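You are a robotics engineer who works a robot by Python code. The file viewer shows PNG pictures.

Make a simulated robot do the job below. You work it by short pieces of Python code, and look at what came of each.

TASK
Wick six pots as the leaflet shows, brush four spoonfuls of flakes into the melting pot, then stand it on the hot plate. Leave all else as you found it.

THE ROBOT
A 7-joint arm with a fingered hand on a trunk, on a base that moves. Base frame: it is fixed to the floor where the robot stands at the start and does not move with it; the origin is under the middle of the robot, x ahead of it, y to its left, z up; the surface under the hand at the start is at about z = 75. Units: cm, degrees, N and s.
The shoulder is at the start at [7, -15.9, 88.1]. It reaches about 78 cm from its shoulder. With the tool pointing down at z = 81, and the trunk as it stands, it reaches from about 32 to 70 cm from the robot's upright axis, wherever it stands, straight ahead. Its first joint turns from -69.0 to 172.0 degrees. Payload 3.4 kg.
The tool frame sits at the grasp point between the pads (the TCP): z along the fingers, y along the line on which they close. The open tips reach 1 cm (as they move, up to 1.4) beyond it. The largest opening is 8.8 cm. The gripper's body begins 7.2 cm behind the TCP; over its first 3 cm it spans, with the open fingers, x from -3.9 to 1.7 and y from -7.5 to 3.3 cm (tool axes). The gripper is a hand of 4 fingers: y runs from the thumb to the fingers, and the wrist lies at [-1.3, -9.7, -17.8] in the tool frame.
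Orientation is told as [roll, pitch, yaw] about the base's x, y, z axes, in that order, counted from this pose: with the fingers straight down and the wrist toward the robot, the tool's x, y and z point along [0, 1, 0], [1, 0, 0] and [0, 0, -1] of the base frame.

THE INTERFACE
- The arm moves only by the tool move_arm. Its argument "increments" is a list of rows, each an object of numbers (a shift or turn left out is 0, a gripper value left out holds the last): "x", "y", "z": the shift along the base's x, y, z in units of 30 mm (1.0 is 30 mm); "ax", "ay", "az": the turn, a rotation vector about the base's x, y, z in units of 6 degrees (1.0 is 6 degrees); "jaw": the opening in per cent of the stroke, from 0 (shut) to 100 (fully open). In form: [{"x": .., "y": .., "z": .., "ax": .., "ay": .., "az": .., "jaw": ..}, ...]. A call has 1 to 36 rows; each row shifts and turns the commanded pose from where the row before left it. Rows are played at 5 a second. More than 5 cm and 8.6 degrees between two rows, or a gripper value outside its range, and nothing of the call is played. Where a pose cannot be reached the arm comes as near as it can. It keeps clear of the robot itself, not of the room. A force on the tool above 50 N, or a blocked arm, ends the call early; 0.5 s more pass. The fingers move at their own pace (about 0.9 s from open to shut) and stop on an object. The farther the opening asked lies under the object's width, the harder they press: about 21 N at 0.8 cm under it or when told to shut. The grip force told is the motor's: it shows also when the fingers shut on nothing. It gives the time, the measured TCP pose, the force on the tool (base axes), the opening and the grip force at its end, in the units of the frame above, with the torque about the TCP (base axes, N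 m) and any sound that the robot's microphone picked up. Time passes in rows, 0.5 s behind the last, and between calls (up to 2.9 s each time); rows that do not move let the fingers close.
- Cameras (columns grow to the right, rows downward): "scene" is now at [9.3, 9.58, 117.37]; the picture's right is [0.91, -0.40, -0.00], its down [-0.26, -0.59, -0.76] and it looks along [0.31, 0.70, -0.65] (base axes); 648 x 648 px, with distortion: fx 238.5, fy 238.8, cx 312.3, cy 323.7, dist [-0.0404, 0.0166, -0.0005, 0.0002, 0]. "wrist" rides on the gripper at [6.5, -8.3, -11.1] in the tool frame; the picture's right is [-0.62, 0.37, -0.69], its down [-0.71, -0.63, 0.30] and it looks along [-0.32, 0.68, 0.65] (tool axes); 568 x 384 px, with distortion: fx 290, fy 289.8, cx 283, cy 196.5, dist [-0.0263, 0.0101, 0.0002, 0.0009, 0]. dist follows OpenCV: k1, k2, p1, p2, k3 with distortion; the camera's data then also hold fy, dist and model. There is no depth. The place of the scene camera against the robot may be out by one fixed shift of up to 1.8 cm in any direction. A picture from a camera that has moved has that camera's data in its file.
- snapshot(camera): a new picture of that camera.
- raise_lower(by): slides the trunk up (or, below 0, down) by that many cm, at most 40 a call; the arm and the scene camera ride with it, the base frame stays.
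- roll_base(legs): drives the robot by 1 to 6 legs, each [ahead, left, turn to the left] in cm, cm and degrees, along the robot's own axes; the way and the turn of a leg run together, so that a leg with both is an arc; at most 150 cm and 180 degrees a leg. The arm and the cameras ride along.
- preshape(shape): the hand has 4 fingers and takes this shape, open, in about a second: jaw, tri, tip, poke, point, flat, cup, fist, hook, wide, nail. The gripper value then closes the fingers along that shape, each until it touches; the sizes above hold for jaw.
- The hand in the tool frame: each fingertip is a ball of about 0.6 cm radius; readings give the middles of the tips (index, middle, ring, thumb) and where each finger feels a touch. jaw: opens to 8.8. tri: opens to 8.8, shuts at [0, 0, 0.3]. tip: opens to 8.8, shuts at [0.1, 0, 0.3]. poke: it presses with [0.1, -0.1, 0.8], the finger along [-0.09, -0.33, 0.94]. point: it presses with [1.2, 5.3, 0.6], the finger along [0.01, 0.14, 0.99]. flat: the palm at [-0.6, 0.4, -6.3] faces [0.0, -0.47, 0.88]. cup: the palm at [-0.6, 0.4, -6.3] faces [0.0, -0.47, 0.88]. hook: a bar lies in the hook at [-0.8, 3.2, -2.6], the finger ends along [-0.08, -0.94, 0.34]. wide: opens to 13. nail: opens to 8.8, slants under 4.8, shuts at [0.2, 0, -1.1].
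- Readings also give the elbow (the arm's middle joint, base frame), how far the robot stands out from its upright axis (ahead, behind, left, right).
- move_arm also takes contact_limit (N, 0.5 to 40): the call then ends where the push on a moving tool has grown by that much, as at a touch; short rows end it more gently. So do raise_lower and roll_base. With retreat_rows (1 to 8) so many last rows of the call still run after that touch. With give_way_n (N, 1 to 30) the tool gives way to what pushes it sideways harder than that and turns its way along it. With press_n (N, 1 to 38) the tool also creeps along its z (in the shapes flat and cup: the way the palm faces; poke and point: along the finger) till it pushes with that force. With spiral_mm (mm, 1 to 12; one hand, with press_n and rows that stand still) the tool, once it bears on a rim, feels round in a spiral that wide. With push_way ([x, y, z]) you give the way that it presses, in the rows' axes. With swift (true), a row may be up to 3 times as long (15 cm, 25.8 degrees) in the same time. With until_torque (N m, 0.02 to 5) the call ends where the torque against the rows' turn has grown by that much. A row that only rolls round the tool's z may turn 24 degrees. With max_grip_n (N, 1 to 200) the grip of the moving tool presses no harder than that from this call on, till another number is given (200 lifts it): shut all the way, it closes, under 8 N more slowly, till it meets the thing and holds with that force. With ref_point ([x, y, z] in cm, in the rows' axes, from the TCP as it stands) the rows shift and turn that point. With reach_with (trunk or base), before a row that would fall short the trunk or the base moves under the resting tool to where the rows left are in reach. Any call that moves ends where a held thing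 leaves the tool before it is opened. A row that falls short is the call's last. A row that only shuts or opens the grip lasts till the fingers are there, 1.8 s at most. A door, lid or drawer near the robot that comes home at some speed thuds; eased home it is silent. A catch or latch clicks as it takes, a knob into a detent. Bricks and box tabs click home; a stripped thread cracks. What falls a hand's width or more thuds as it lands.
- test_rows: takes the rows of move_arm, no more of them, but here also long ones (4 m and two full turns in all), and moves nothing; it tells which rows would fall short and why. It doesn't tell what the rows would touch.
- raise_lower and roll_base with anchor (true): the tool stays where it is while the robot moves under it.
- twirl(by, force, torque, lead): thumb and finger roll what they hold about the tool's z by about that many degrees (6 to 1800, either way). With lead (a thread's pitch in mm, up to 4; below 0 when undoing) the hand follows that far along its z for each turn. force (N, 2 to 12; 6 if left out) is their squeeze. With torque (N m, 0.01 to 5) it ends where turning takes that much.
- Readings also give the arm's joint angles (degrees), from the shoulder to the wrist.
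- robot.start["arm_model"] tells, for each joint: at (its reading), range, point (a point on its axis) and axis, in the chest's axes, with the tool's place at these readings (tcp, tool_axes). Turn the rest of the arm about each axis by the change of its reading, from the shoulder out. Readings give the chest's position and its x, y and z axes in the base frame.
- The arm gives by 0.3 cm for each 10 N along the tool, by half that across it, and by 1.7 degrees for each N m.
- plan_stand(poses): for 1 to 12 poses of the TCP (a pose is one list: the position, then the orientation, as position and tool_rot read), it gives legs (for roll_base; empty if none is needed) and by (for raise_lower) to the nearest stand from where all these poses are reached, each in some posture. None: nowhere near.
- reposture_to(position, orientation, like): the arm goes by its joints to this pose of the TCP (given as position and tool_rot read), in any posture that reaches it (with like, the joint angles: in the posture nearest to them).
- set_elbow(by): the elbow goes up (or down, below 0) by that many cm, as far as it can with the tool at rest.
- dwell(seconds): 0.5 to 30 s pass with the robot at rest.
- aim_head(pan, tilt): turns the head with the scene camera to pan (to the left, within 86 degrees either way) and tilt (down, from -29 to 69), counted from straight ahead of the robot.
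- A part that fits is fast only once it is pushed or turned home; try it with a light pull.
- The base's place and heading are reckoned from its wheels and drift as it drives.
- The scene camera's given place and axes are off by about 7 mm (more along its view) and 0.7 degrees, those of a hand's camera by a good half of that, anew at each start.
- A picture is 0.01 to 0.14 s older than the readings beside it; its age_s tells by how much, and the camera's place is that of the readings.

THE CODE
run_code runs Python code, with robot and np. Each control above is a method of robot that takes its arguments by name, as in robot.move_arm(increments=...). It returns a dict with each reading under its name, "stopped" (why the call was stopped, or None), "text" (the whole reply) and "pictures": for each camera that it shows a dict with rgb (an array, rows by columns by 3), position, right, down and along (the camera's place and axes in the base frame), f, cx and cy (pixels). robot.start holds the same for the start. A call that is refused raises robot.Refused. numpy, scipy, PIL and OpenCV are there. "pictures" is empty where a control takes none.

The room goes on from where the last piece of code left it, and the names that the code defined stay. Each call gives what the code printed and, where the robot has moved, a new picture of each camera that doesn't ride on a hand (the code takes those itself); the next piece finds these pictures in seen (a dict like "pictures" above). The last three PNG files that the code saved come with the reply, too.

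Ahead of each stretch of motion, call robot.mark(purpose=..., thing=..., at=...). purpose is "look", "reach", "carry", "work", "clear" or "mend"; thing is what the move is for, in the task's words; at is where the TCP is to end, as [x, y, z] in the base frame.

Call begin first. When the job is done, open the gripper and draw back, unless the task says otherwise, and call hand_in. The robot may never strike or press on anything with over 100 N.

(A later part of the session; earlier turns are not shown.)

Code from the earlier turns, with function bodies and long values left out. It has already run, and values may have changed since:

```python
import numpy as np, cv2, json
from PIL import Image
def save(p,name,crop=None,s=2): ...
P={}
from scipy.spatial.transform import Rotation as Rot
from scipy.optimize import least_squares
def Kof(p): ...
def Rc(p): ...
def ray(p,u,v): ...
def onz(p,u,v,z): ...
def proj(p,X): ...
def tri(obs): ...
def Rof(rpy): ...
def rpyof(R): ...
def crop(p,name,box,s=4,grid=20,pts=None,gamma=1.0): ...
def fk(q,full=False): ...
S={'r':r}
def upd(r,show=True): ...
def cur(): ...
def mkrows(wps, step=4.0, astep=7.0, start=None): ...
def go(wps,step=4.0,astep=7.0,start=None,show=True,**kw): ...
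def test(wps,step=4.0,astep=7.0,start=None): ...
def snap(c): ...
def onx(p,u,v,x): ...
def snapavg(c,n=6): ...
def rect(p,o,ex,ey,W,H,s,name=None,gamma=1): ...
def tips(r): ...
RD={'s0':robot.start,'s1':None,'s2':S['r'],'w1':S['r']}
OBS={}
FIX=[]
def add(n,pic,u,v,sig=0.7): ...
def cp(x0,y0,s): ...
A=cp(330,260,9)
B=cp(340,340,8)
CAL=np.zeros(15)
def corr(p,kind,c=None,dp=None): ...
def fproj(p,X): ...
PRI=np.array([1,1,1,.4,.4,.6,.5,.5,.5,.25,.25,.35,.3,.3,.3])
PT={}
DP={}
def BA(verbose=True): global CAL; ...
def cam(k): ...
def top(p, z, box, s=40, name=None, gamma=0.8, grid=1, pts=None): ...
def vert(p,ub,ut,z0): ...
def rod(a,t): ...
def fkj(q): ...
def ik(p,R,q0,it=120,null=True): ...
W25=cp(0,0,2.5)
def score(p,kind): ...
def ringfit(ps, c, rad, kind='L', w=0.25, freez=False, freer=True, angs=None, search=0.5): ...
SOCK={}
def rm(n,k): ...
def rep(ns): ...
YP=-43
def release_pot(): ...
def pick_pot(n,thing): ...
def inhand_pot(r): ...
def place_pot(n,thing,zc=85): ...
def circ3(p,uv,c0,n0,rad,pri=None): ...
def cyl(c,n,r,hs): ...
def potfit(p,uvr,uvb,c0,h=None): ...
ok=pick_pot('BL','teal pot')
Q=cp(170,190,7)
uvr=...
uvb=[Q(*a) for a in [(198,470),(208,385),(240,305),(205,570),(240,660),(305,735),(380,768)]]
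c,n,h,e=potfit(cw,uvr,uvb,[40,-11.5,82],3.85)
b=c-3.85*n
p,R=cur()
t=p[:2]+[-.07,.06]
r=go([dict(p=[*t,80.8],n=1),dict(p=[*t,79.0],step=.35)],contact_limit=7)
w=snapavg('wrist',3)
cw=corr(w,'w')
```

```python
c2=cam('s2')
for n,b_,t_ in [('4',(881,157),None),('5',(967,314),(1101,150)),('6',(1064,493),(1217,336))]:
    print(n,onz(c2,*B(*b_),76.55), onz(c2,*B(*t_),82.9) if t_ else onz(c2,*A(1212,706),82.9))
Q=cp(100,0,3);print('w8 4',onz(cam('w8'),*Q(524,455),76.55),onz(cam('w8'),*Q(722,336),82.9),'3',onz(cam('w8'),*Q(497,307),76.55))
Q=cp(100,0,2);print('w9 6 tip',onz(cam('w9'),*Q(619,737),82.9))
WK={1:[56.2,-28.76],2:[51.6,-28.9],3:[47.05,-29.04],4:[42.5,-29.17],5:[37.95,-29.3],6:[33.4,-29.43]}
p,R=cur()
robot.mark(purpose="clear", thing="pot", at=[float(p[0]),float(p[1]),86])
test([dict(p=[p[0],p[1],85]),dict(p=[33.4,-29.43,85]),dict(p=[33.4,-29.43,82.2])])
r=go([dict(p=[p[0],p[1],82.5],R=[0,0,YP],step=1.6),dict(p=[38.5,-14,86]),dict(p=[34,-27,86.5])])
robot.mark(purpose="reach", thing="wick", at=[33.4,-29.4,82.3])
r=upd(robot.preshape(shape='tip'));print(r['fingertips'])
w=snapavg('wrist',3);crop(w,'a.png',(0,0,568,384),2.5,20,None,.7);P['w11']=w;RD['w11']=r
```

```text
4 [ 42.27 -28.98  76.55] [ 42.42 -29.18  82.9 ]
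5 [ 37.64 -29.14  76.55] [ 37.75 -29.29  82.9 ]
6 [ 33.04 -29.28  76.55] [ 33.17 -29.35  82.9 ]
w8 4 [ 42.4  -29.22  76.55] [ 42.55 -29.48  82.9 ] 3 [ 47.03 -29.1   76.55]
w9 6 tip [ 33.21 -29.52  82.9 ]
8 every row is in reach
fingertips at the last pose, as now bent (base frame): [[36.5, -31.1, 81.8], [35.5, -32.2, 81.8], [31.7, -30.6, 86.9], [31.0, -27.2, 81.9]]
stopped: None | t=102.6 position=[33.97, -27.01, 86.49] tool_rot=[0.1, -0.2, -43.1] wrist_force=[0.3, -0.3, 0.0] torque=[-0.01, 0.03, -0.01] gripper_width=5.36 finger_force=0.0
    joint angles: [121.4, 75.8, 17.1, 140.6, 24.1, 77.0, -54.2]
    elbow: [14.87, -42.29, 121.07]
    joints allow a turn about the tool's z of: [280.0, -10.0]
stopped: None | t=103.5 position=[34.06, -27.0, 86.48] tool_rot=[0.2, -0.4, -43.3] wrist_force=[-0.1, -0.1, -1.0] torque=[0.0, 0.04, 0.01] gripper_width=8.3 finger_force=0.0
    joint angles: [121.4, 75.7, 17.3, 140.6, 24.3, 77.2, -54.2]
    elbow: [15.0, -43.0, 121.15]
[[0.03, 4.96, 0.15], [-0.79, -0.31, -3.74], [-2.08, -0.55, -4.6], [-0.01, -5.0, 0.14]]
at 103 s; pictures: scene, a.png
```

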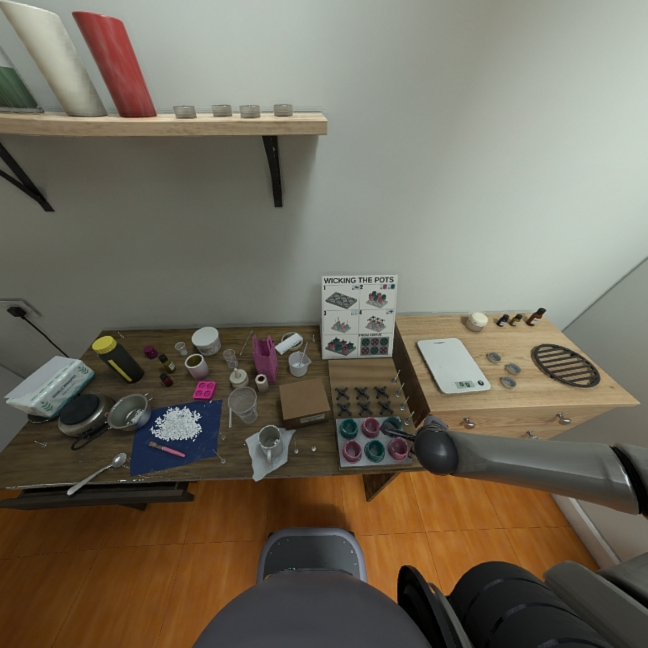

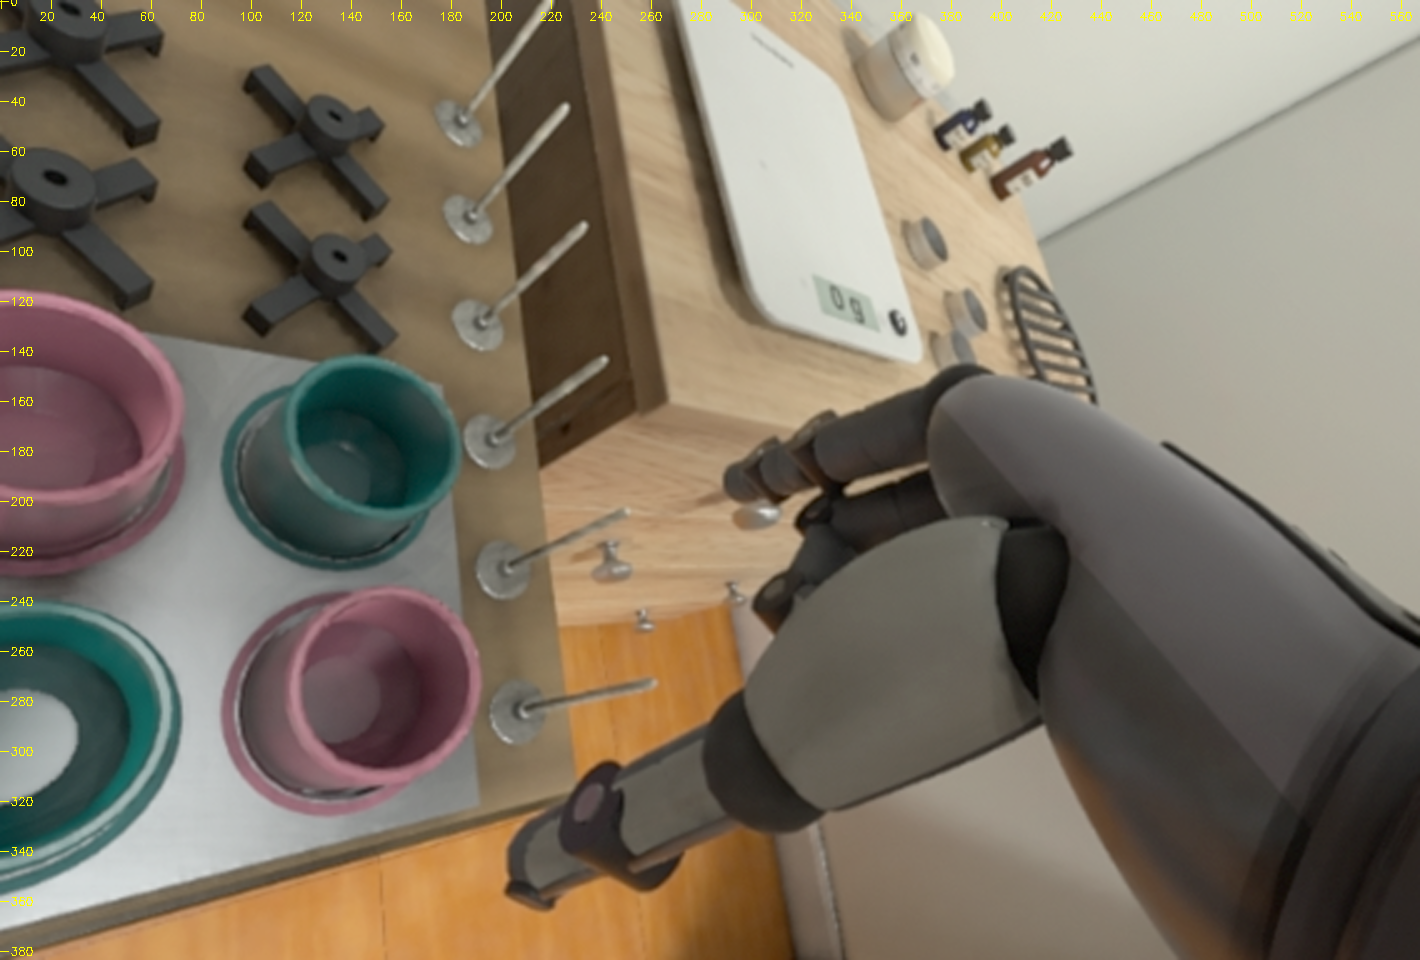

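```python
import inspect
for n,a in [('wb1',(462,120)),('wb2',(472,216)),('wb3',(482,322)),('wb4',(494,439)),('wb5',(507,568)),('wb6',(522,711)),('wt2',(566,106)),('wt3',(584,226)),('wt4',(604,359)),('wt5',(626,511)),('wt6',(653,684)),('crBR',(335,116)),('crFR',(340,257)),('crFM',(56,178)),('trFR',(479,806)),('trBR',(441,383))]:
    add(n,'w11',*W25(*a),.7)
for n,a in [('wb4',(881,157)),('wb5',(967,314)),('wb6',(1064,493)),('wt5',(1101,150)),('wt6',(1217,336))]: add(n,'s2',*B(*a),.5)
add('wt4','s2',*A(1212,706),.4)
Q=cp(100,0,3)
for n,a in [('wb4',(524,455)),('wt4',(722,336)),('wb3',(497,307)),('wt3',(677,163)),('wb2',(473,174)),('wt2',(633,14)),('wb1',(453,52)),('crFR',(365,198)),('crFM',(49,56)),('trBR',(481,376))]: add(n,'w8',*Q(*a),.7)
def BA(verbose=False):
    global CAL
    names=[n for n in OBS if len(OBS[n])>1];pics=sorted({o[0] for n in names for o in OBS[n]}|{f[0] for f in FIX})
    X0=[tri([(corr(P[k],k[0]),u,v) for k,u,v,s in OBS[n]])[0] for n in names]
    ob={k:np.array([(i,u,v,s) for i,n in enumerate(names) for kk,u,v,s in OBS[n] if kk==k]).reshape(-1,4) for k in pics}
    fx={k:np.array([list(X)+[u,v,s] for kk,X,u,v,s in FIX if kk==k]).reshape(-1,6) for k in pics}
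    npc=len(pics)
    def res(x):
        c=x[:15];dp=x[15:15+6*npc].reshape(-1,6);X=x[15+6*npc:].reshape(-1,3);out=[c/PRI,(dp/np.array([.07,.07,.07,.13,.13,.13])).ravel()]
        for j,k in enumerate(pics):
            q=corr(P[k],k[0],c,dp[j]);o=ob[k]
            if len(o): out.append(((fproj(q,X[o[:,0].astype(int)])-o[:,1:3])/o[:,3:4]).ravel())
            f=fx[k]
            if len(f): out.append(((fproj(q if k[0]=='s' else corr(P[k],'w',c),f[:,:3])-f[:,3:5])/f[:,5:6]).ravel())
        return np.concatenate(out)
    sol=least_squares(res,np.concatenate([CAL,np.zeros(6*npc),np.ravel(X0)]),loss='soft_l1',f_scale=1.5)
    CAL=sol.x[:15];X=sol.x[15+6*npc:].reshape(-1,3)
    for j,k in enumerate(pics): DP[k]=sol.x[15+6*j:21+6*j]
    print('cal',CAL,'rms',np.sqrt(np.mean(sol.fun**2)))
    for i,n in enumerate(names): PT[n]=X[i]
BA()
rep([f'wb{i}' for i in range(1,7)]+[f'wt{i}' for i in range(1,7)]+['crFL','crFM','crFR','crBL','crBM','crBR'])
print(DP['w11'],DP['w8'])
for i in range(1,7): WK[i]=(PT[f'wb{i}'][:2]*.3+PT[f'wt{i}'][:2]*.7)
c11=cam('w11')
for n in('nR','fR'): print(n,ringfit([c11],[*SOCK[n][:2],80.55],2.04))
print(WK)
```

```text
cal [-0.2  -0.59 -0.89 -0.14  0.57 -0.93  0.08 -0.47 -0.32  0.17  0.02  0.13 -0.08  0.02  0.09] rms 0.421324395694792
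wb1 [ 56.22 -28.8   76.57] [('s2', [0.1, 0.1]), ('w1', [0.0, -0.1]), ('s3', [0.1, 0.2]), ('w5', [-0.0, 0.4]), ('w11', [-0.0, -0.4]), ('w8', [-0.1, -0.1])]
wb2 [ 51.62 -28.94  76.54] [('s2', [0.0, 0.0]), ('w1', [0.4, -0.2]), ('s3', [0.2, 0.2]), ('w5', [-0.5, 0.1]), ('w4', [-0.0, 0.5]), ('w11', [-0.2, 0.1]), ('w8', [0.3, -0.4])]
wb3 [ 47.08 -29.1   76.46] [('s2', [0.0, 0.2]), ('w1', [-0.1, 0.2]), ('s3', [0.2, -0.2]), ('w3', [-0.7, -0.3]), ('w5', [-0.3, 0.2]), ('w4', [0.6, 0.1]), ('w11', [0.1, 0.0]), ('w8', [-0.1, -0.4])]
wb4 [ 42.39 -29.16  76.53] [('w11', [-0.1, 0.3]), ('s2', [0.3, -0.3]), ('w8', [-0.2, -0.1])]
wb5 [ 37.89 -29.46  76.21] [('w11', [0.0, 0.0]), ('s2', [-0.0, 0.0])]
wb6 [ 33.2  -29.5   76.33] [('w11', [0.1, 0.0]), ('s2', [-0.1, 0.0])]
wt1 [ 56.27 -28.85  82.9 ] [('s2', [0.2, 0.1]), ('w1', [-0.2, -0.2]), ('s3', [0.1, -0.4]), ('w5', [-0.1, -0.1])]
wt2 [ 51.69 -28.99  82.9 ] [('s2', [-0.1, 0.2]), ('w1', [-0.2, -0.6]), ('s3', [-0.3, -0.4]), ('w5', [-0.3, -0.0]), ('w11', [0.0, 0.1]), ('w8', [1.1, 0.2])]
wt3 [ 47.1  -29.13  82.9 ] [('w3', [-0.1, 0.1]), ('s2', [0.0, 0.3]), ('s3', [-0.1, -0.3]), ('w5', [1.1, -0.3]), ('w11', [0.2, -0.3]), ('w8', [-0.5, 0.4])]
wt4 [ 42.37 -29.14  83.  ] [('w11', [0.2, 0.4]), ('s2', [-0.0, 0.0]), ('w8', [-0.1, -0.4])]
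wt5 [ 37.91 -29.46  82.72] [('w11', [0.2, -0.0]), ('s2', [-0.3, 0.1])]
wt6 [ 33.18 -29.36  82.97] [('w11', [0.1, -0.0]), ('s2', [-0.1, 0.0])]
crFL [ 46.55 -10.78  78.07] [('w5', [0.0, -0.0]), ('s2', [0.0, 0.0])]
crFM [ 46.63 -17.16  78.17] [('w5', [0.2, -0.6]), ('s2', [-0.2, 0.0]), ('w11', [-0.4, -0.2]), ('w8', [0.4, 0.6])]
crFR [ 46.83 -23.58  78.14] [('s2', [0.0, -0.2]), ('w1', [0.0, 0.1]), ('s3', [-0.2, -0.3]), ('w3', [0.2, -0.1]), ('w5', [0.3, 1.0]), ('w11', [0.1, -0.3]), ('w8', [-0.6, 0.1])]
crBL [ 51.72 -10.69  78.12] [('w3', [0.2, 0.2]), ('s2', [0.3, 0.0]), ('w5', [0.1, -0.3]), ('w4', [-0.4, -0.1])]
crBM [ 51.86 -17.07  78.17] [('s2', [0.2, 0.1]), ('w1', [0.1, 0.3]), ('w5', [-0.5, -0.5]), ('w4', [0.1, 0.1])]
crBR [ 52.03 -23.41  78.15] [('s2', [0.2, 0.2]), ('w1', [-0.4, -0.0]), ('w5', [0.4, 0.7]), ('w4', [0.3, -1.5]), ('w11', [-0.6, -0.1])]
[-0.07  0.07  0.06 -0.01  0.09  0.03] [ 0.03 -0.04 -0.08 -0.02  0.    0.01]
nR (array([ 34.08, -23.75,  80.55]), np.float64(2.06), np.float64(0.9))
fR (array([ 40.12, -23.65,  80.55]), np.float64(2.06), np.float64(0.71))
{1: array([ 56.25, -28.83]), 2: array([ 51.67, -28.97]), 3: array([ 47.09, -29.12]), 4: array([ 42.38, -29.15]), 5: array([ 37.9 , -29.46]), 6: array([ 33.18, -29.4 ])}
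at 103 s; pictures: none, as the robot has not moved
```

```python
WK[5]=np.array([37.82,-29.33]);WK[6]=np.array([33.2,-29.43])
t=WK[6]-Rof([0,0,YP])[:2,:2]@[.05,0]
robot.mark(purpose="reach", thing="wick", at=[float(t[0]),float(t[1]),82.3])
r=go([dict(p=[*(t+[.2,.6]),86],R=[0,0,YP],jaw=28,step=1),dict(p=[*t,85],n=2),dict(p=[*t,82.3],step=1)])
print(r['fingertips'])
w=snapavg('wrist',3);cw=corr(w,'w')
pts=fproj(cw,np.vstack([tips(r)[[0,3]],[[*WK[6],82.9],[*WK[6],82.0],[*WK[6],76.5]]]))
crop(w,'a.png',(180,180,340,330),6,10,pts,.7);
```

```text
stopped: None | t=105.6 position=[33.12, -29.49, 82.05] tool_rot=[-0.2, 0.1, -42.5] wrist_force=[0.9, -0.3, 0.0] torque=[0.01, 0.03, -0.02] gripper_width=2.6 finger_force=0.1
    joint angles: [116.0, 76.2, 13.3, 134.3, 16.1, 70.0, -51.3]
    elbow: [15.01, -42.76, 119.83]
    joints allow a turn about the tool's z of: [270.0, -10.0]
[[0.06, 1.89, 0.3], [-0.68, -0.3, -3.91], [-2.1, -0.62, -4.61], [0.04, -1.94, 0.23]]
at 106 s; pictures: scene, a.png
```

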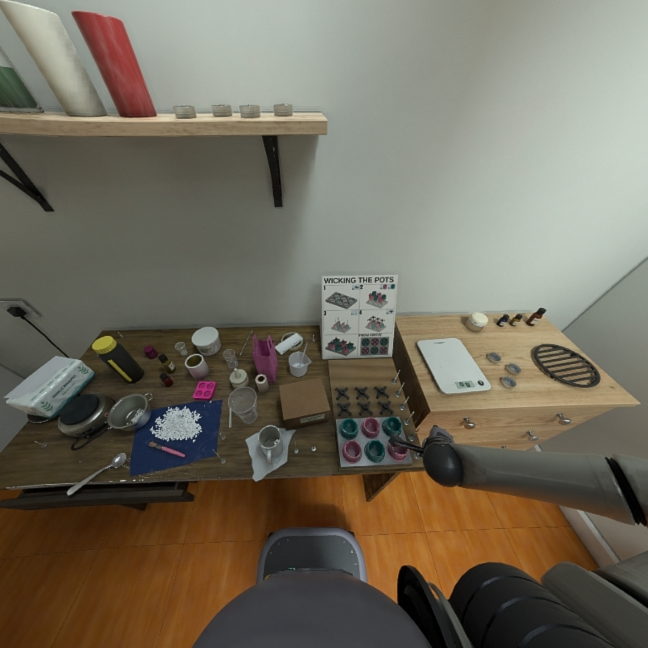

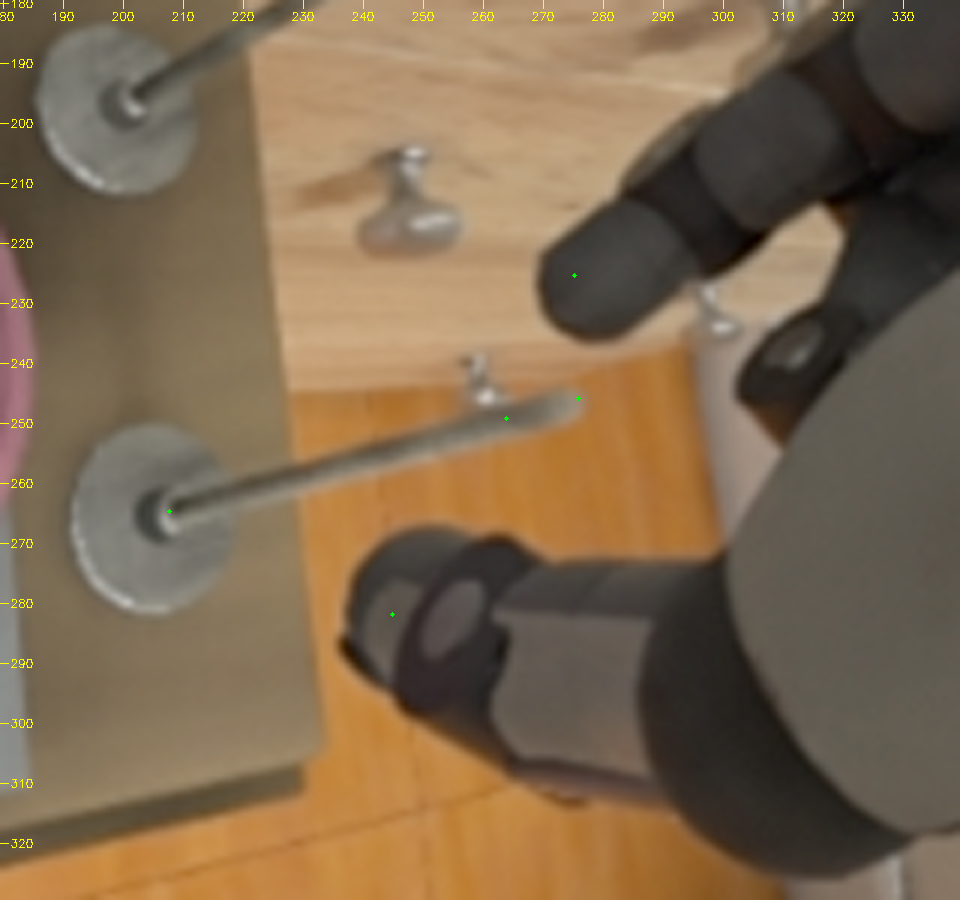

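```python
for k in ['w0','w1','w3','w4','w5','w7','w8','w9','w11']:
    rr=RD[k];R=Rof(rr['tool_rot']);print(k,R.T@(P[k]['position']-np.array(rr['position'])),Rot.from_matrix(Rc(P[k])@R).as_rotvec(degrees=True))
R=Rof(r['tool_rot']);print('now',R.T@(w['position']-np.array(r['position'])),Rot.from_matrix(Rc(w)@R).as_rotvec(degrees=True))
for i in range(3): print(snap('wrist')['position'])
```

```text
w0 [  6.35  -8.46 -11.04] [  45.02  -43.56 -128.49]
w1 [  6.47  -8.32 -11.  ] [  45.14  -43.7  -128.41]
w3 [  6.42  -8.34 -11.02] [  45.09  -43.75 -128.53]
w4 [  6.51  -8.37 -11.  ] [  44.91  -43.63 -128.39]
w5 [  6.43  -8.34 -10.91] [  44.95  -43.52 -128.48]
w7 [  6.4   -8.32 -11.14] [  44.93  -43.73 -128.38]
w8 [  6.44  -8.33 -11.18] [  44.77  -43.84 -128.4 ]
w9 [  6.49  -8.33 -11.  ] [  45.02  -43.74 -128.27]
w11 [  6.41  -8.12 -11.  ] [  44.93  -43.63 -128.44]
now [  6.36  -8.19 -11.09] [  44.95  -43.69 -128.46]
[ 31.42 -19.25  93.13]
[ 31.42 -19.25  93.13]
[ 31.42 -19.25  93.13]
at 106 s; pictures: none, as the robot has not moved
```

```python
TCp=np.array([6.43,-8.32,-11.03]);TCR=Rot.from_rotvec([44.97,-43.67,-128.42],degrees=True).as_matrix()
def tcam(w):
    q=dict(w);q['position']=TCp.copy();q['right'],q['down'],q['along']=TCR
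    return corr(q,'w')
Q=cp(180,180,6);tc=tcam(w)
print('wick in tool',onz(tc,*Q(170,515),82.15-76.52),onz(tc,*Q(572,402),82.15-82.9))
print('tips',onz(tc,279,226.5,.3),onz(tc,251,280,.23))
r=upd(robot.move_arm(increments=[dict(jaw=0)],max_grip_n=5));print(r['fingertips'])
w=snapavg('wrist',3);tc=tcam(w)
crop(w,'a.png',(180,180,340,330),6,10,fproj(tc,np.array(r['fingertips'])[[0,3]]),.7);
```

```text
wick in tool [ 0.14 -0.11  5.63] [ 0.17 -0.15 -0.75]
tips [-0.09  1.86  0.3 ] [-0.1  -1.81  0.23]
stopped: None | t=108.3 position=[33.36, -29.63, 82.15] tool_rot=[0.0, 0.1, -42.6] wrist_force=[-0.3, -0.5, -0.5] torque=[-0.01, 0.02, -0.03] gripper_width=0.0 finger_force=4.7
    mean force: [0.22, 0.02, -0.07]
    joint angles: [115.7, 75.8, 13.6, 134.1, 16.3, 69.9, -51.1]
    elbow: [15.12, -42.79, 119.76]
    joints allow a turn about the tool's z of: [270.0, -10.0]
[[0.16, -0.02, 0.26], [-0.71, -0.22, -4.77], [-2.06, -0.52, -5.35], [-0.01, -0.48, 0.19]]
at 108 s; pictures: scene, a.png
```

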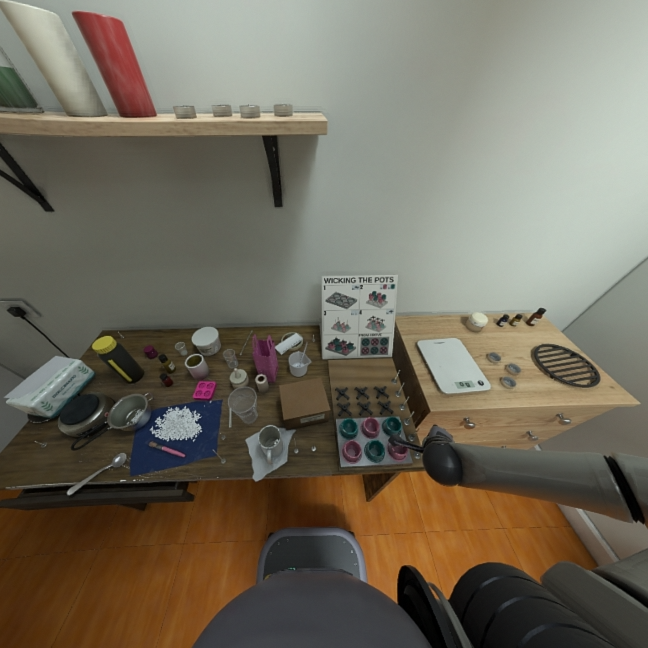

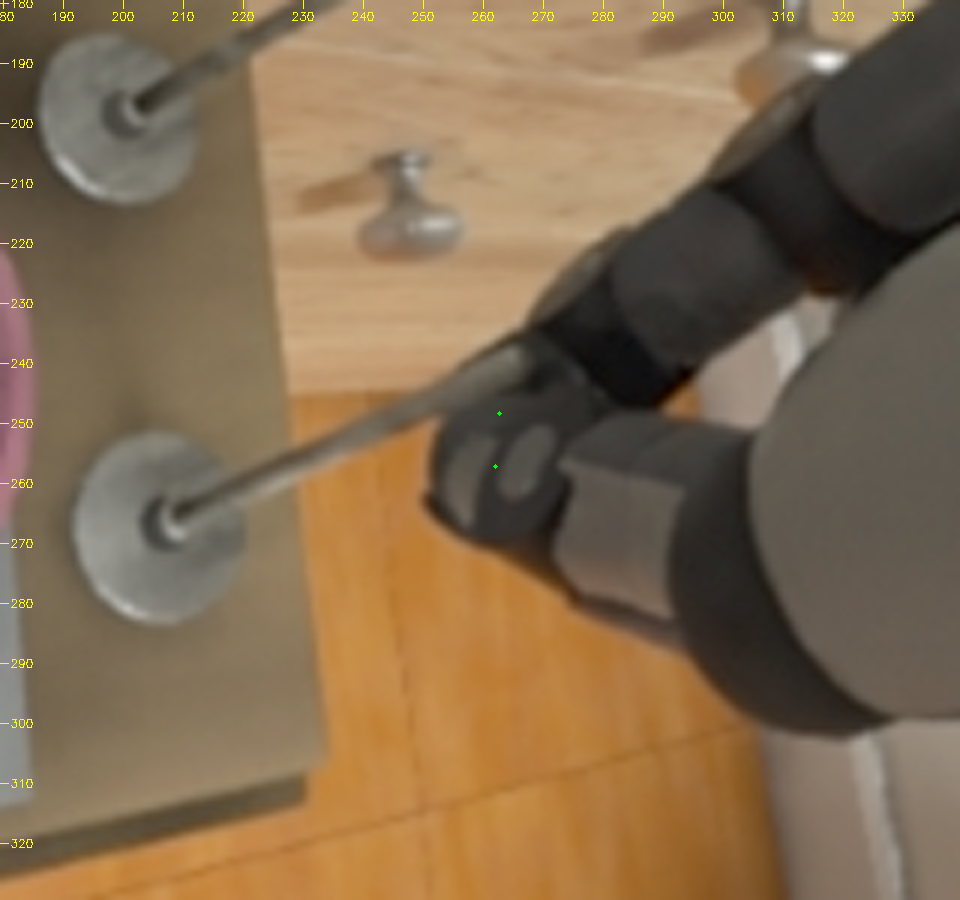

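```python
robot.mark(purpose="mend", thing="wick", at=[33.3,-29.4,82.2])
r=upd(robot.move_arm(increments=[dict(jaw=12),dict(jaw=20),dict(),dict()]));print(r['fingertips'])
w=snapavg('wrist',5);tc=tcam(w)
crop(w,'a.png',(180,200,320,310),8,10,fproj(tc,np.array(r['fingertips'])[[0,3]]),.6);
```

```text
stopped: None | t=110.0 position=[33.34, -29.63, 82.14] tool_rot=[-0.2, 0.0, -42.6] wrist_force=[0.1, -0.1, 0.3] torque=[-0.01, 0.03, -0.02] gripper_width=1.5 finger_force=0.0
    mean force: [-0.14, -0.11, 0.02]
    joint angles: [115.7, 75.8, 13.6, 134.1, 16.3, 69.9, -51.1]
    elbow: [15.12, -42.79, 119.76]
    joints allow a turn about the tool's z of: [270.0, -10.0]
[[0.02, 1.32, 0.39], [-0.75, -0.32, -3.84], [-2.12, -0.67, -4.61], [-0.01, -1.47, 0.3]]
at 110 s; pictures: scene, a.png
```

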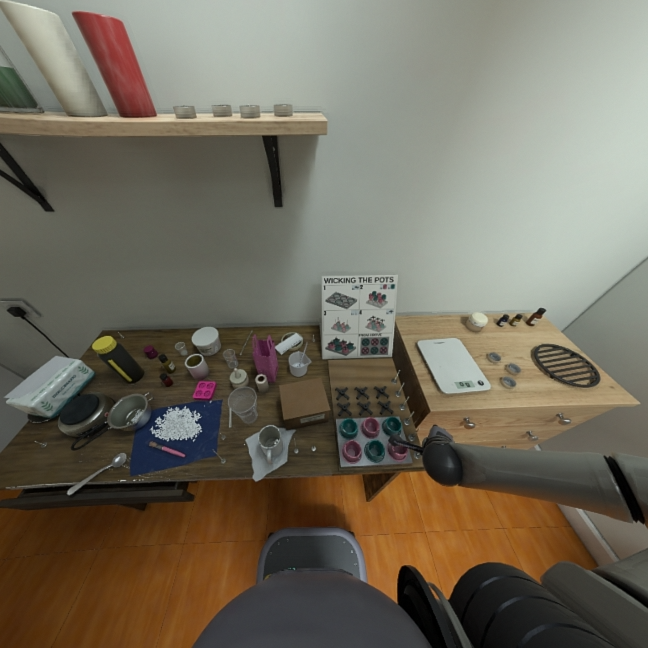

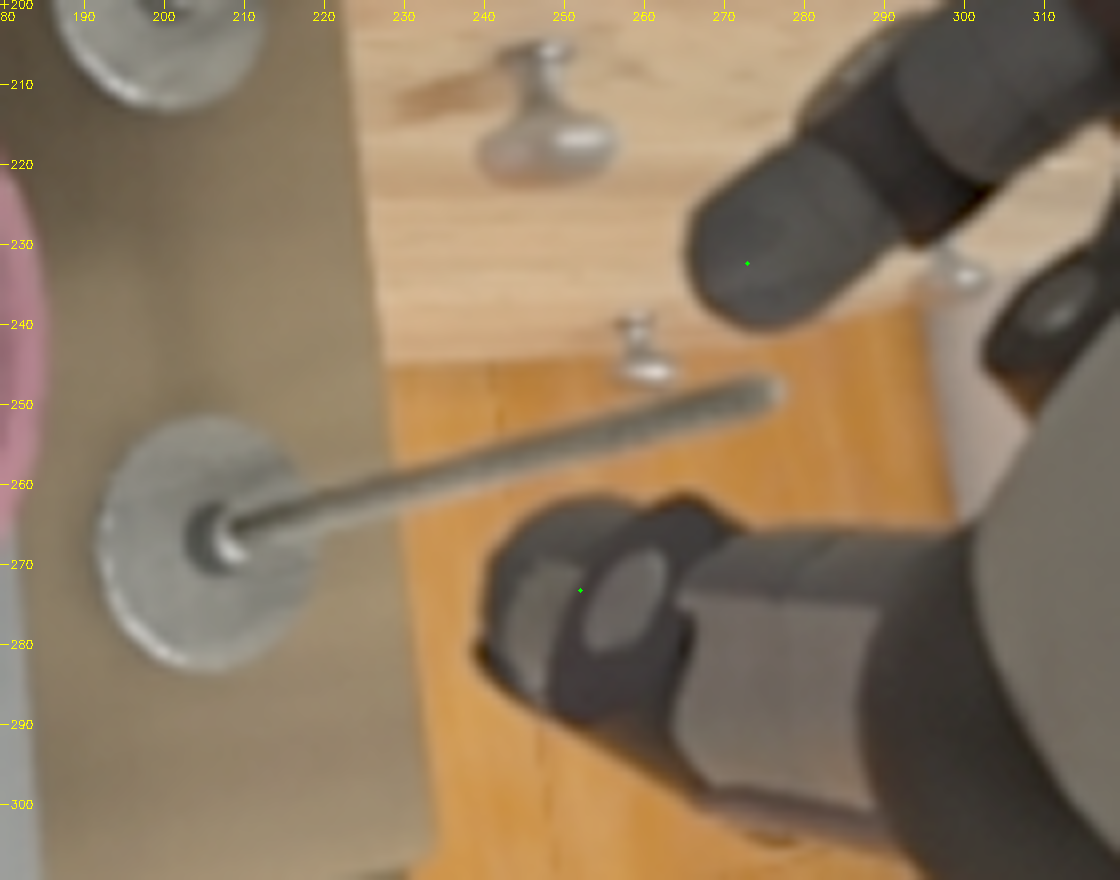

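```python
Q=cp(180,200,8)
def ony(p,u,v,y):
    o,d=ray(p,u,v);return o+d*(y-o[1])/d[1]
for zz in (82.05,82.15,82.25):
    print(zz,'wick in tool',onz(tc,*Q(230,533),zz-76.52),onz(tc,*Q(770,393),zz-82.9))
print('tips',ony(tc,*Q(765,253),1.35),ony(tc,*Q(590,603),-1.42))
print('tips',onz(tc,*Q(765,253),.33),onz(tc,*Q(590,603),.27))
cw=corr(w,'w');print(onz(cw,*Q(230,533),76.52),onz(cw,*Q(770,393),82.9),cw['position'])
```

```text
82.05 wick in tool [ 0.12 -0.18  5.53] [ 0.13 -0.28 -0.85]
82.15 wick in tool [ 0.09 -0.13  5.63] [ 0.07 -0.2  -0.75]
82.25 wick in tool [ 0.05 -0.09  5.73] [ 0.01 -0.12 -0.65]
tips [0.03 1.35 0.22] [-0.18 -1.42  0.41]
tips [-0.03  1.44  0.33] [-0.1  -1.5   0.27]
[ 33.24 -29.39  76.52] [ 33.19 -29.35  82.9 ] [ 31.53 -19.41  93.2 ]
at 110 s; pictures: none, as the robot has not moved
```

```python
r=upd(robot.move_arm(increments=[dict(x=.03/3,y=.18/3),dict(),dict()]),False)
w=snapavg('wrist',3);a=crop(w,'a.png',(190,210,310,300),6,10,None,.6)
r=upd(robot.move_arm(increments=[dict(jaw=8),dict(jaw=1),dict(),dict()]));print(r['fingertips'])
w=snapavg('wrist',3);b=crop(w,'a.png',(190,210,310,300),6,10,None,.6)
Image.fromarray(np.hstack([a,b])).save('a.png')
```

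```text
stopped: None | t=112.4 position=[33.31, -29.37, 82.17] tool_rot=[-0.2, 0.1, -42.5] wrist_force=[0.3, -1.0, 0.3] torque=[0.03, -0.01, 0.02] gripper_width=0.48 finger_force=3.8
    mean force: [-0.07, -0.03, 0.31]
    touch: [[-0.02, 0.11, 0.19], -, -, [0.01, -0.07, 0.2]]
    joint angles: [115.1, 75.1, 14.1, 134.2, 16.5, 70.2, -50.4]
    elbow: [15.15, -42.84, 120.01]
    joints allow a turn about the tool's z of: [270.0, -140.0]
[[0.1, 0.58, 0.28], [-0.7, -0.33, -4.5], [-2.0, -0.48, -5.07], [-0.04, -0.68, 0.19]]
at 112 s; pictures: scene, a.png
```

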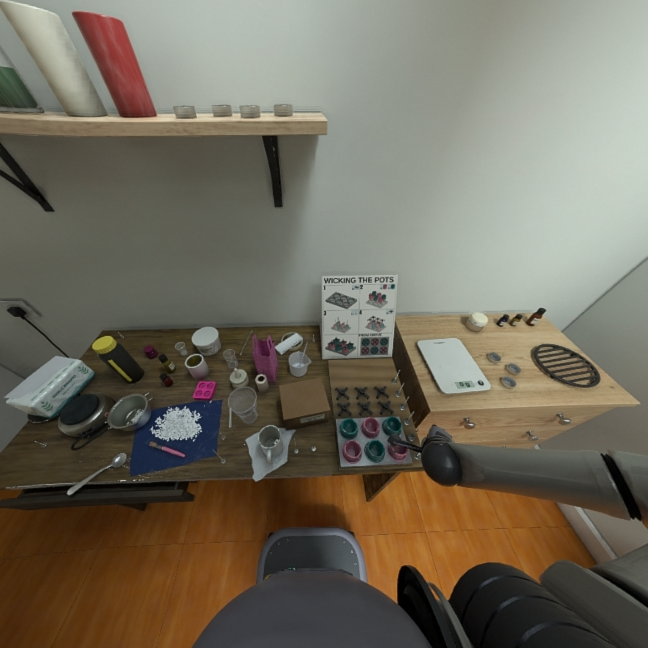

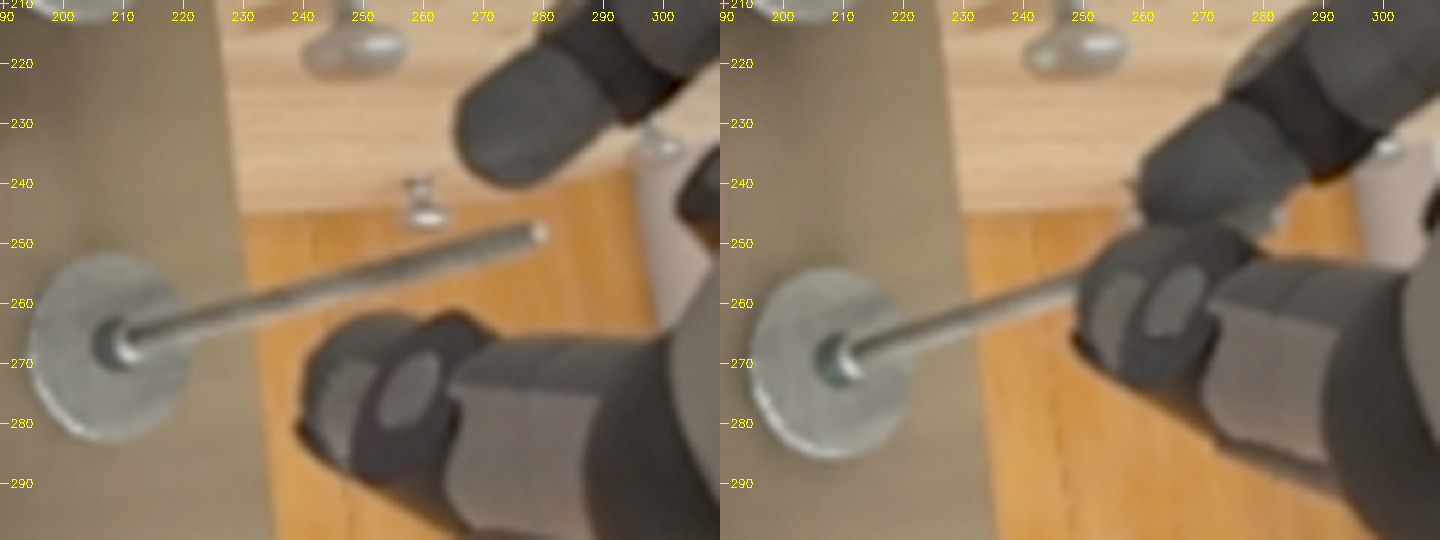

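```python
PC=dict(nL=[33.77,-11.25],nM=[33.88,-17.48],nR=[34.07,-23.73],fL=[39.8,-11.22],fM=[40.03,-17.38],fR=[40.11,-23.64])
def carry_wick(n,zend=85.3,zc=87.8):
    p,R=cur();t=np.array(PC[n])
    robot.mark(purpose="carry", thing="wick", at=[float(t[0]),float(t[1]),82.9])
    d=t-p[:2];L=np.linalg.norm(d);d/=L
    return go([dict(p=[p[0],p[1],p[2]+1],R=[0,0,YP],step=1),dict(p=[p[0],p[1],zc-1.2],step=2.3),dict(p=[*(p[:2]+.5*d),zc-.2]),dict(p=[*(p[:2]+2*d),zc]),dict(p=[*(t-1.5*d),zc],step=3),dict(p=[*(t-.2*d),zc-.2]),dict(p=[*t,zc-.9]),dict(p=[*t,zend],step=1.5)])
r=carry_wick('nL',86.6)
w=snapavg('wrist',3);cw=corr(w,'w');crop(w,'a.png',(130,170,320,330),6,10,None,.6)
print(ringfit([cw],[*PC['nL'],80.55],2.04),ringfit([cw],[*PC['fL'],80.55],2.04),ringfit([cw],[*PC['fM'],80.55],2.04))
```

```text
stopped: stopped in row 12: the held thing left the tool; the commanded pose is now the measured one | t=115.2 position=[33.77, -12.95, 87.82] tool_rot=[-0.1, 0.3, -43.0] wrist_force=[-0.1, -0.1, -0.4] torque=[0.0, -0.01, 0.01] gripper_width=0.25 finger_force=5.1
    joint angles: [101.8, 37.1, 44.3, 140.6, 46.9, 91.9, -25.6]
    elbow: [30.42, -31.1, 121.87]
    joints allow a turn about the tool's z of: [250.0, -10.0]
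    stopped in row 12: the held thing left the tool; the commanded pose is now the measured one
(array([ 33.8 , -11.38,  80.55]), np.float64(2.05), np.float64(0.92)) (array([ 39.8 , -11.25,  80.55]), np.float64(2.06), np.float64(0.73)) (array([ 39.98, -17.42,  80.55]), np.float64(2.05), np.float64(0.94))
at 116 s; pictures: scene, a.png
```

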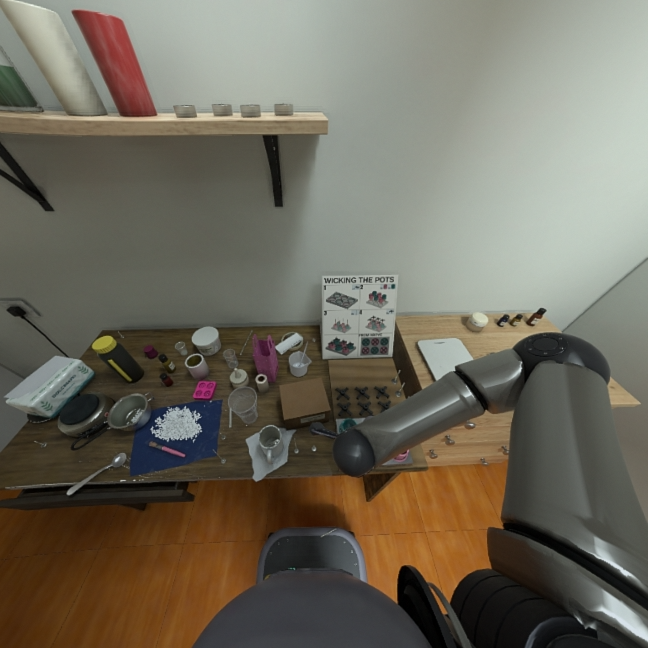

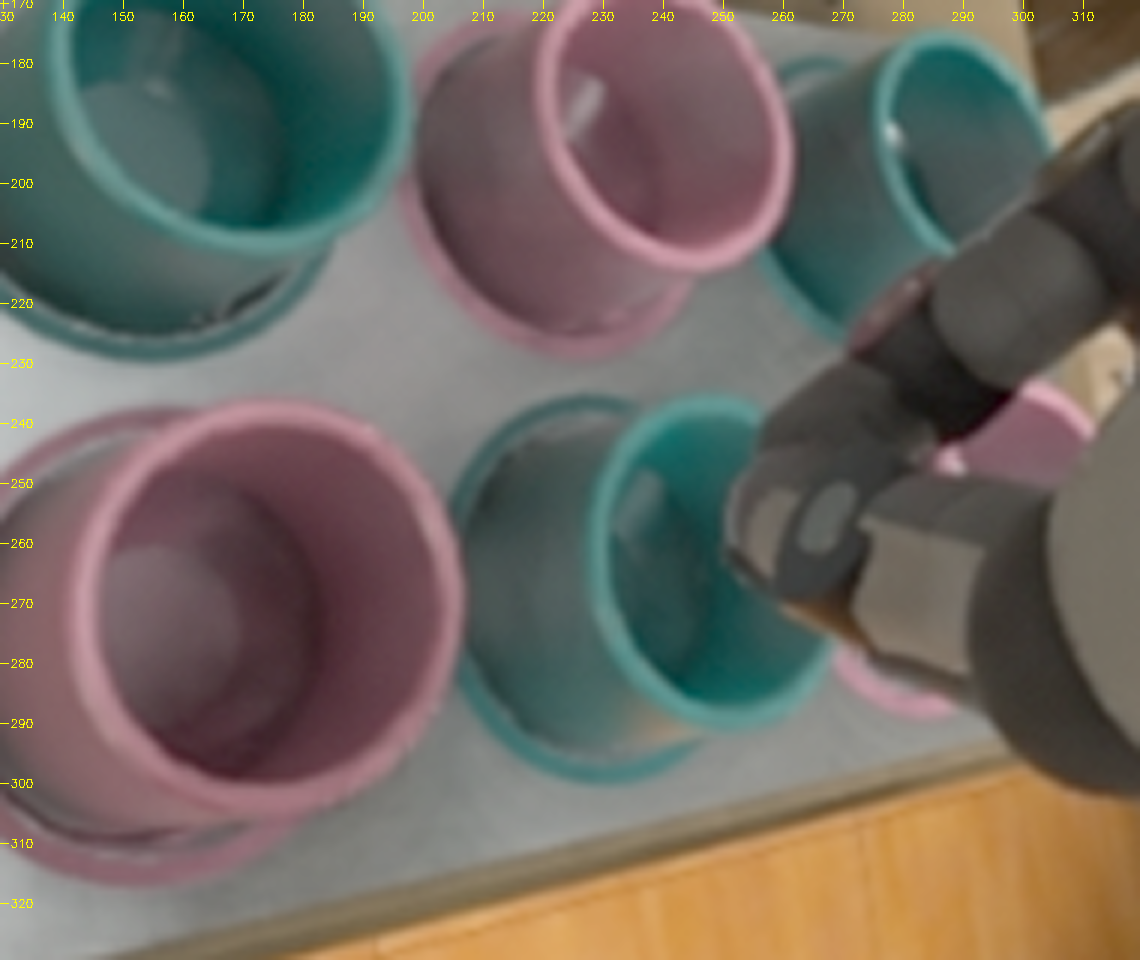

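```python
s=snapavg('scene',6);P['s5']=s
crop(s,'a.png',(250,400,450,600),6,10,None,.6)
crop(w,'b.png',(0,0,568,384),2.5,20,None,.7)
print(S['r']['text'])
```

```text
t: 115.2
position: [33.77, -12.95, 87.82]
tool_rot: [-0.1, 0.3, -43.0]
wrist_force: [-0.1, -0.1, -0.4]
torque: [0.0, -0.01, 0.01]
gripper_width: 0.25
finger_force: 5.1
shape: tip
fingertips: [[0.18, 0.18, 0.21], [-0.74, -0.31, -4.86], [-2.08, -0.43, -5.4], [-0.02, -0.46, 0.06]]
joint angles: [101.8, 37.1, 44.3, 140.6, 46.9, 91.9, -25.6]
elbow: [30.42, -31.1, 121.87]
joints allow a turn about the tool's z of: [250.0, -10.0]
trunk travel left (down, up): [-81.2, 2.8]
robot x, y, heading: [0.17, 0.02, -0.3]
stands out: [37.3, 25.9, 26.5, 38.8]
chest position: [-0.09, -0.31, 119.03]
chest axes: [[1.0, 0.0, 0.0001], [0.0, 1.0, 0.0021], [-0.0001, -0.0021, 1.0]]
head pan, tilt: [0.0, 45.1]
stopped in row 12: the held thing left the tool; the commanded pose is now the measured one
at 116 s; pictures: a.png, b.png
```

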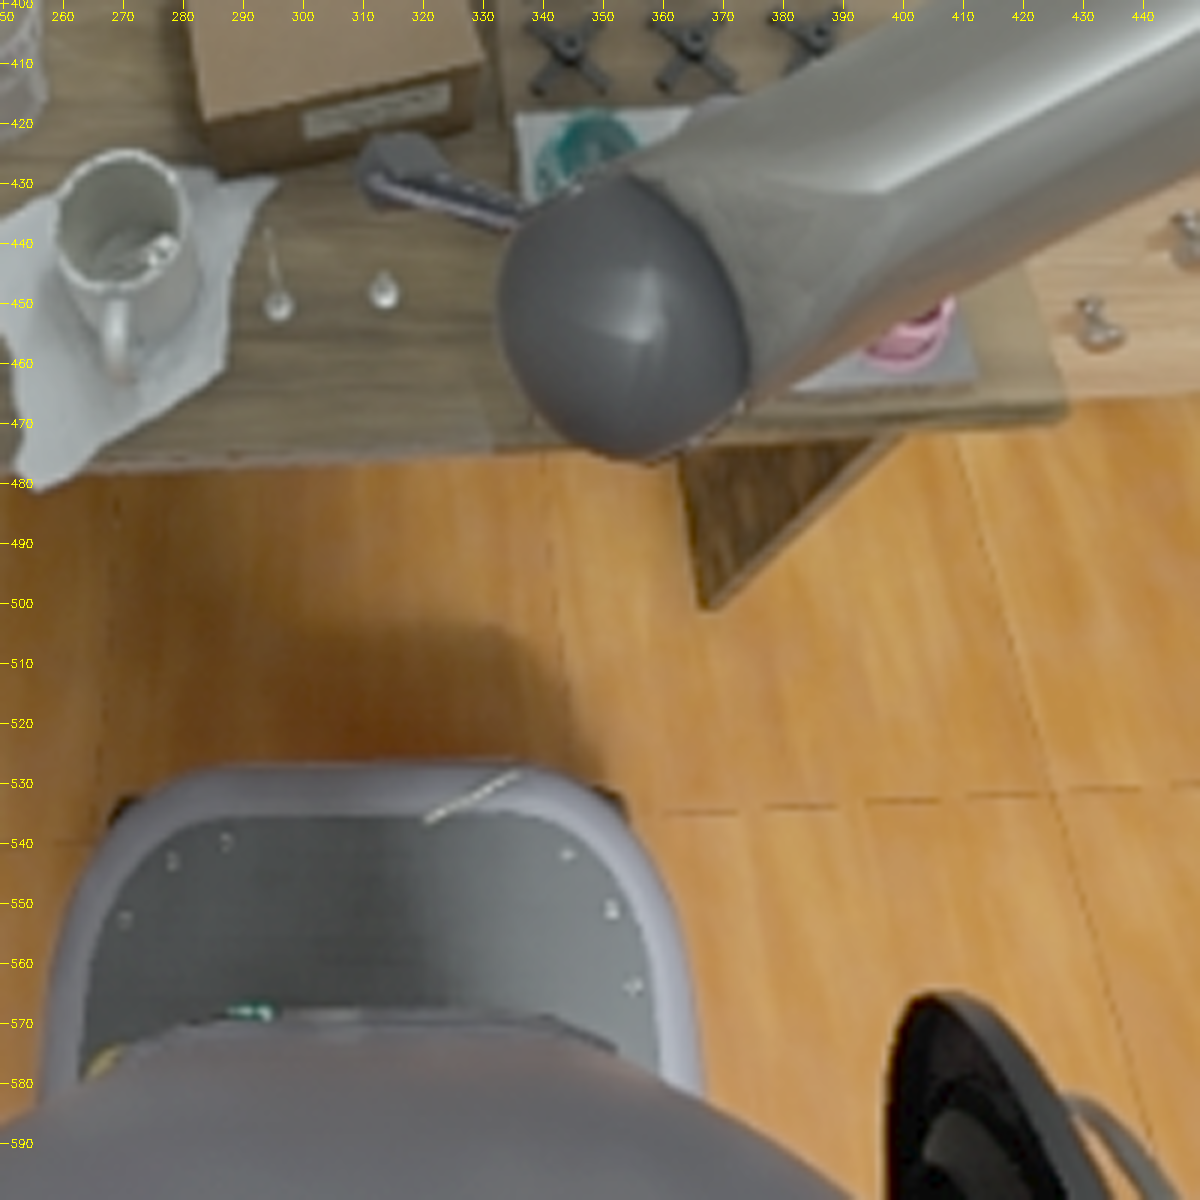

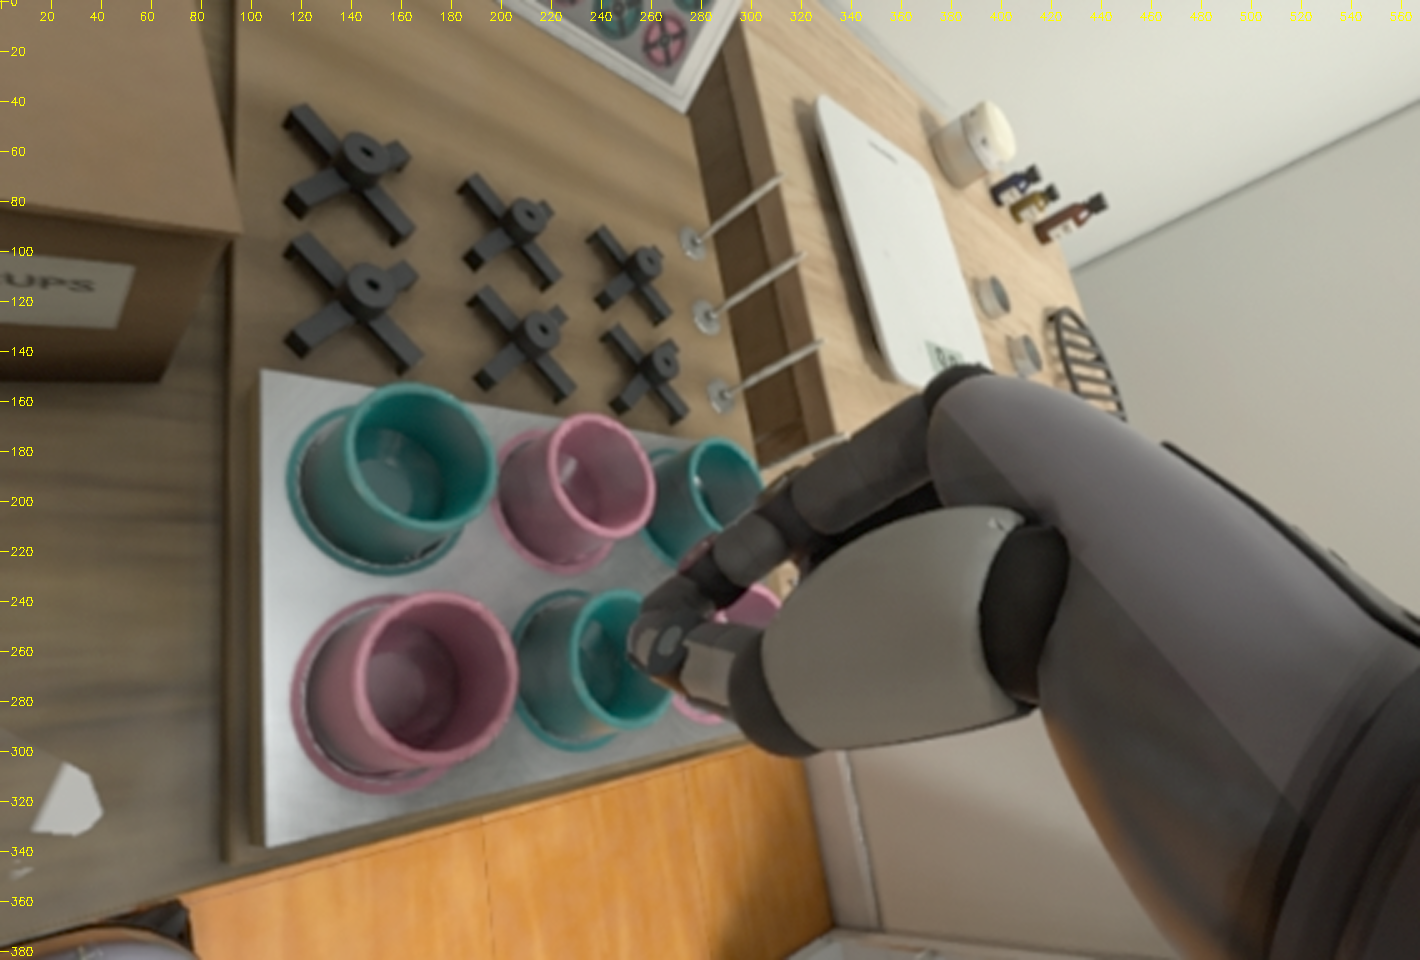

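```python
c7=cam('w7');c8=cam('w8')
cc=ringfit([c7],[*PC['nL'],80.55],2.04)[0];print(cc)
ims=[]
for z in (76.7,76.9,77.1):
    ims.append(top(c7,z,(31,36.5,-14,-8.5),90,None,.6,pts=[[cc[0],cc[1],1.0],[cc[0],cc[1],1.9]]))
cc=ringfit([c11],[*PC['nR'],80.55],2.04)[0];print(cc)
im2=[top(c11,z,(31.25,36.75,-26.5,-21),90,None,.6,pts=[[cc[0],cc[1],1.0],[cc[0],cc[1],1.9]]) for z in (76.7,76.9,77.1)]
Image.fromarray(np.vstack([np.hstack(ims),np.hstack(im2)])).save('a.png')
cs=corr(s,'s')
for z in (20,25,30,35): print(z,onz(cs,320.3,536.2,z),onz(cs,336,528.3,z))
print(tri([(cam('s2'),*(324,520.5)),(cs,316,526.5)]))
```

```text
[ 33.73 -11.32  80.55]
[ 34.08 -23.75  80.55]
20 [19.21 -3.99 20.  ] [ 21.59 -10.5   20.  ]
25 [19.   -3.85 25.  ] [ 21.28 -10.11  25.  ]
30 [18.78 -3.72 30.  ] [20.98 -9.72 30.  ]
35 [18.57 -3.59 35.  ] [20.67 -9.33 35.  ]
(array([18.28, -2.06, 69.29]), [array([-2.8, -5.5]), array([1.7, 3.5])])
at 116 s; pictures: a.png
```

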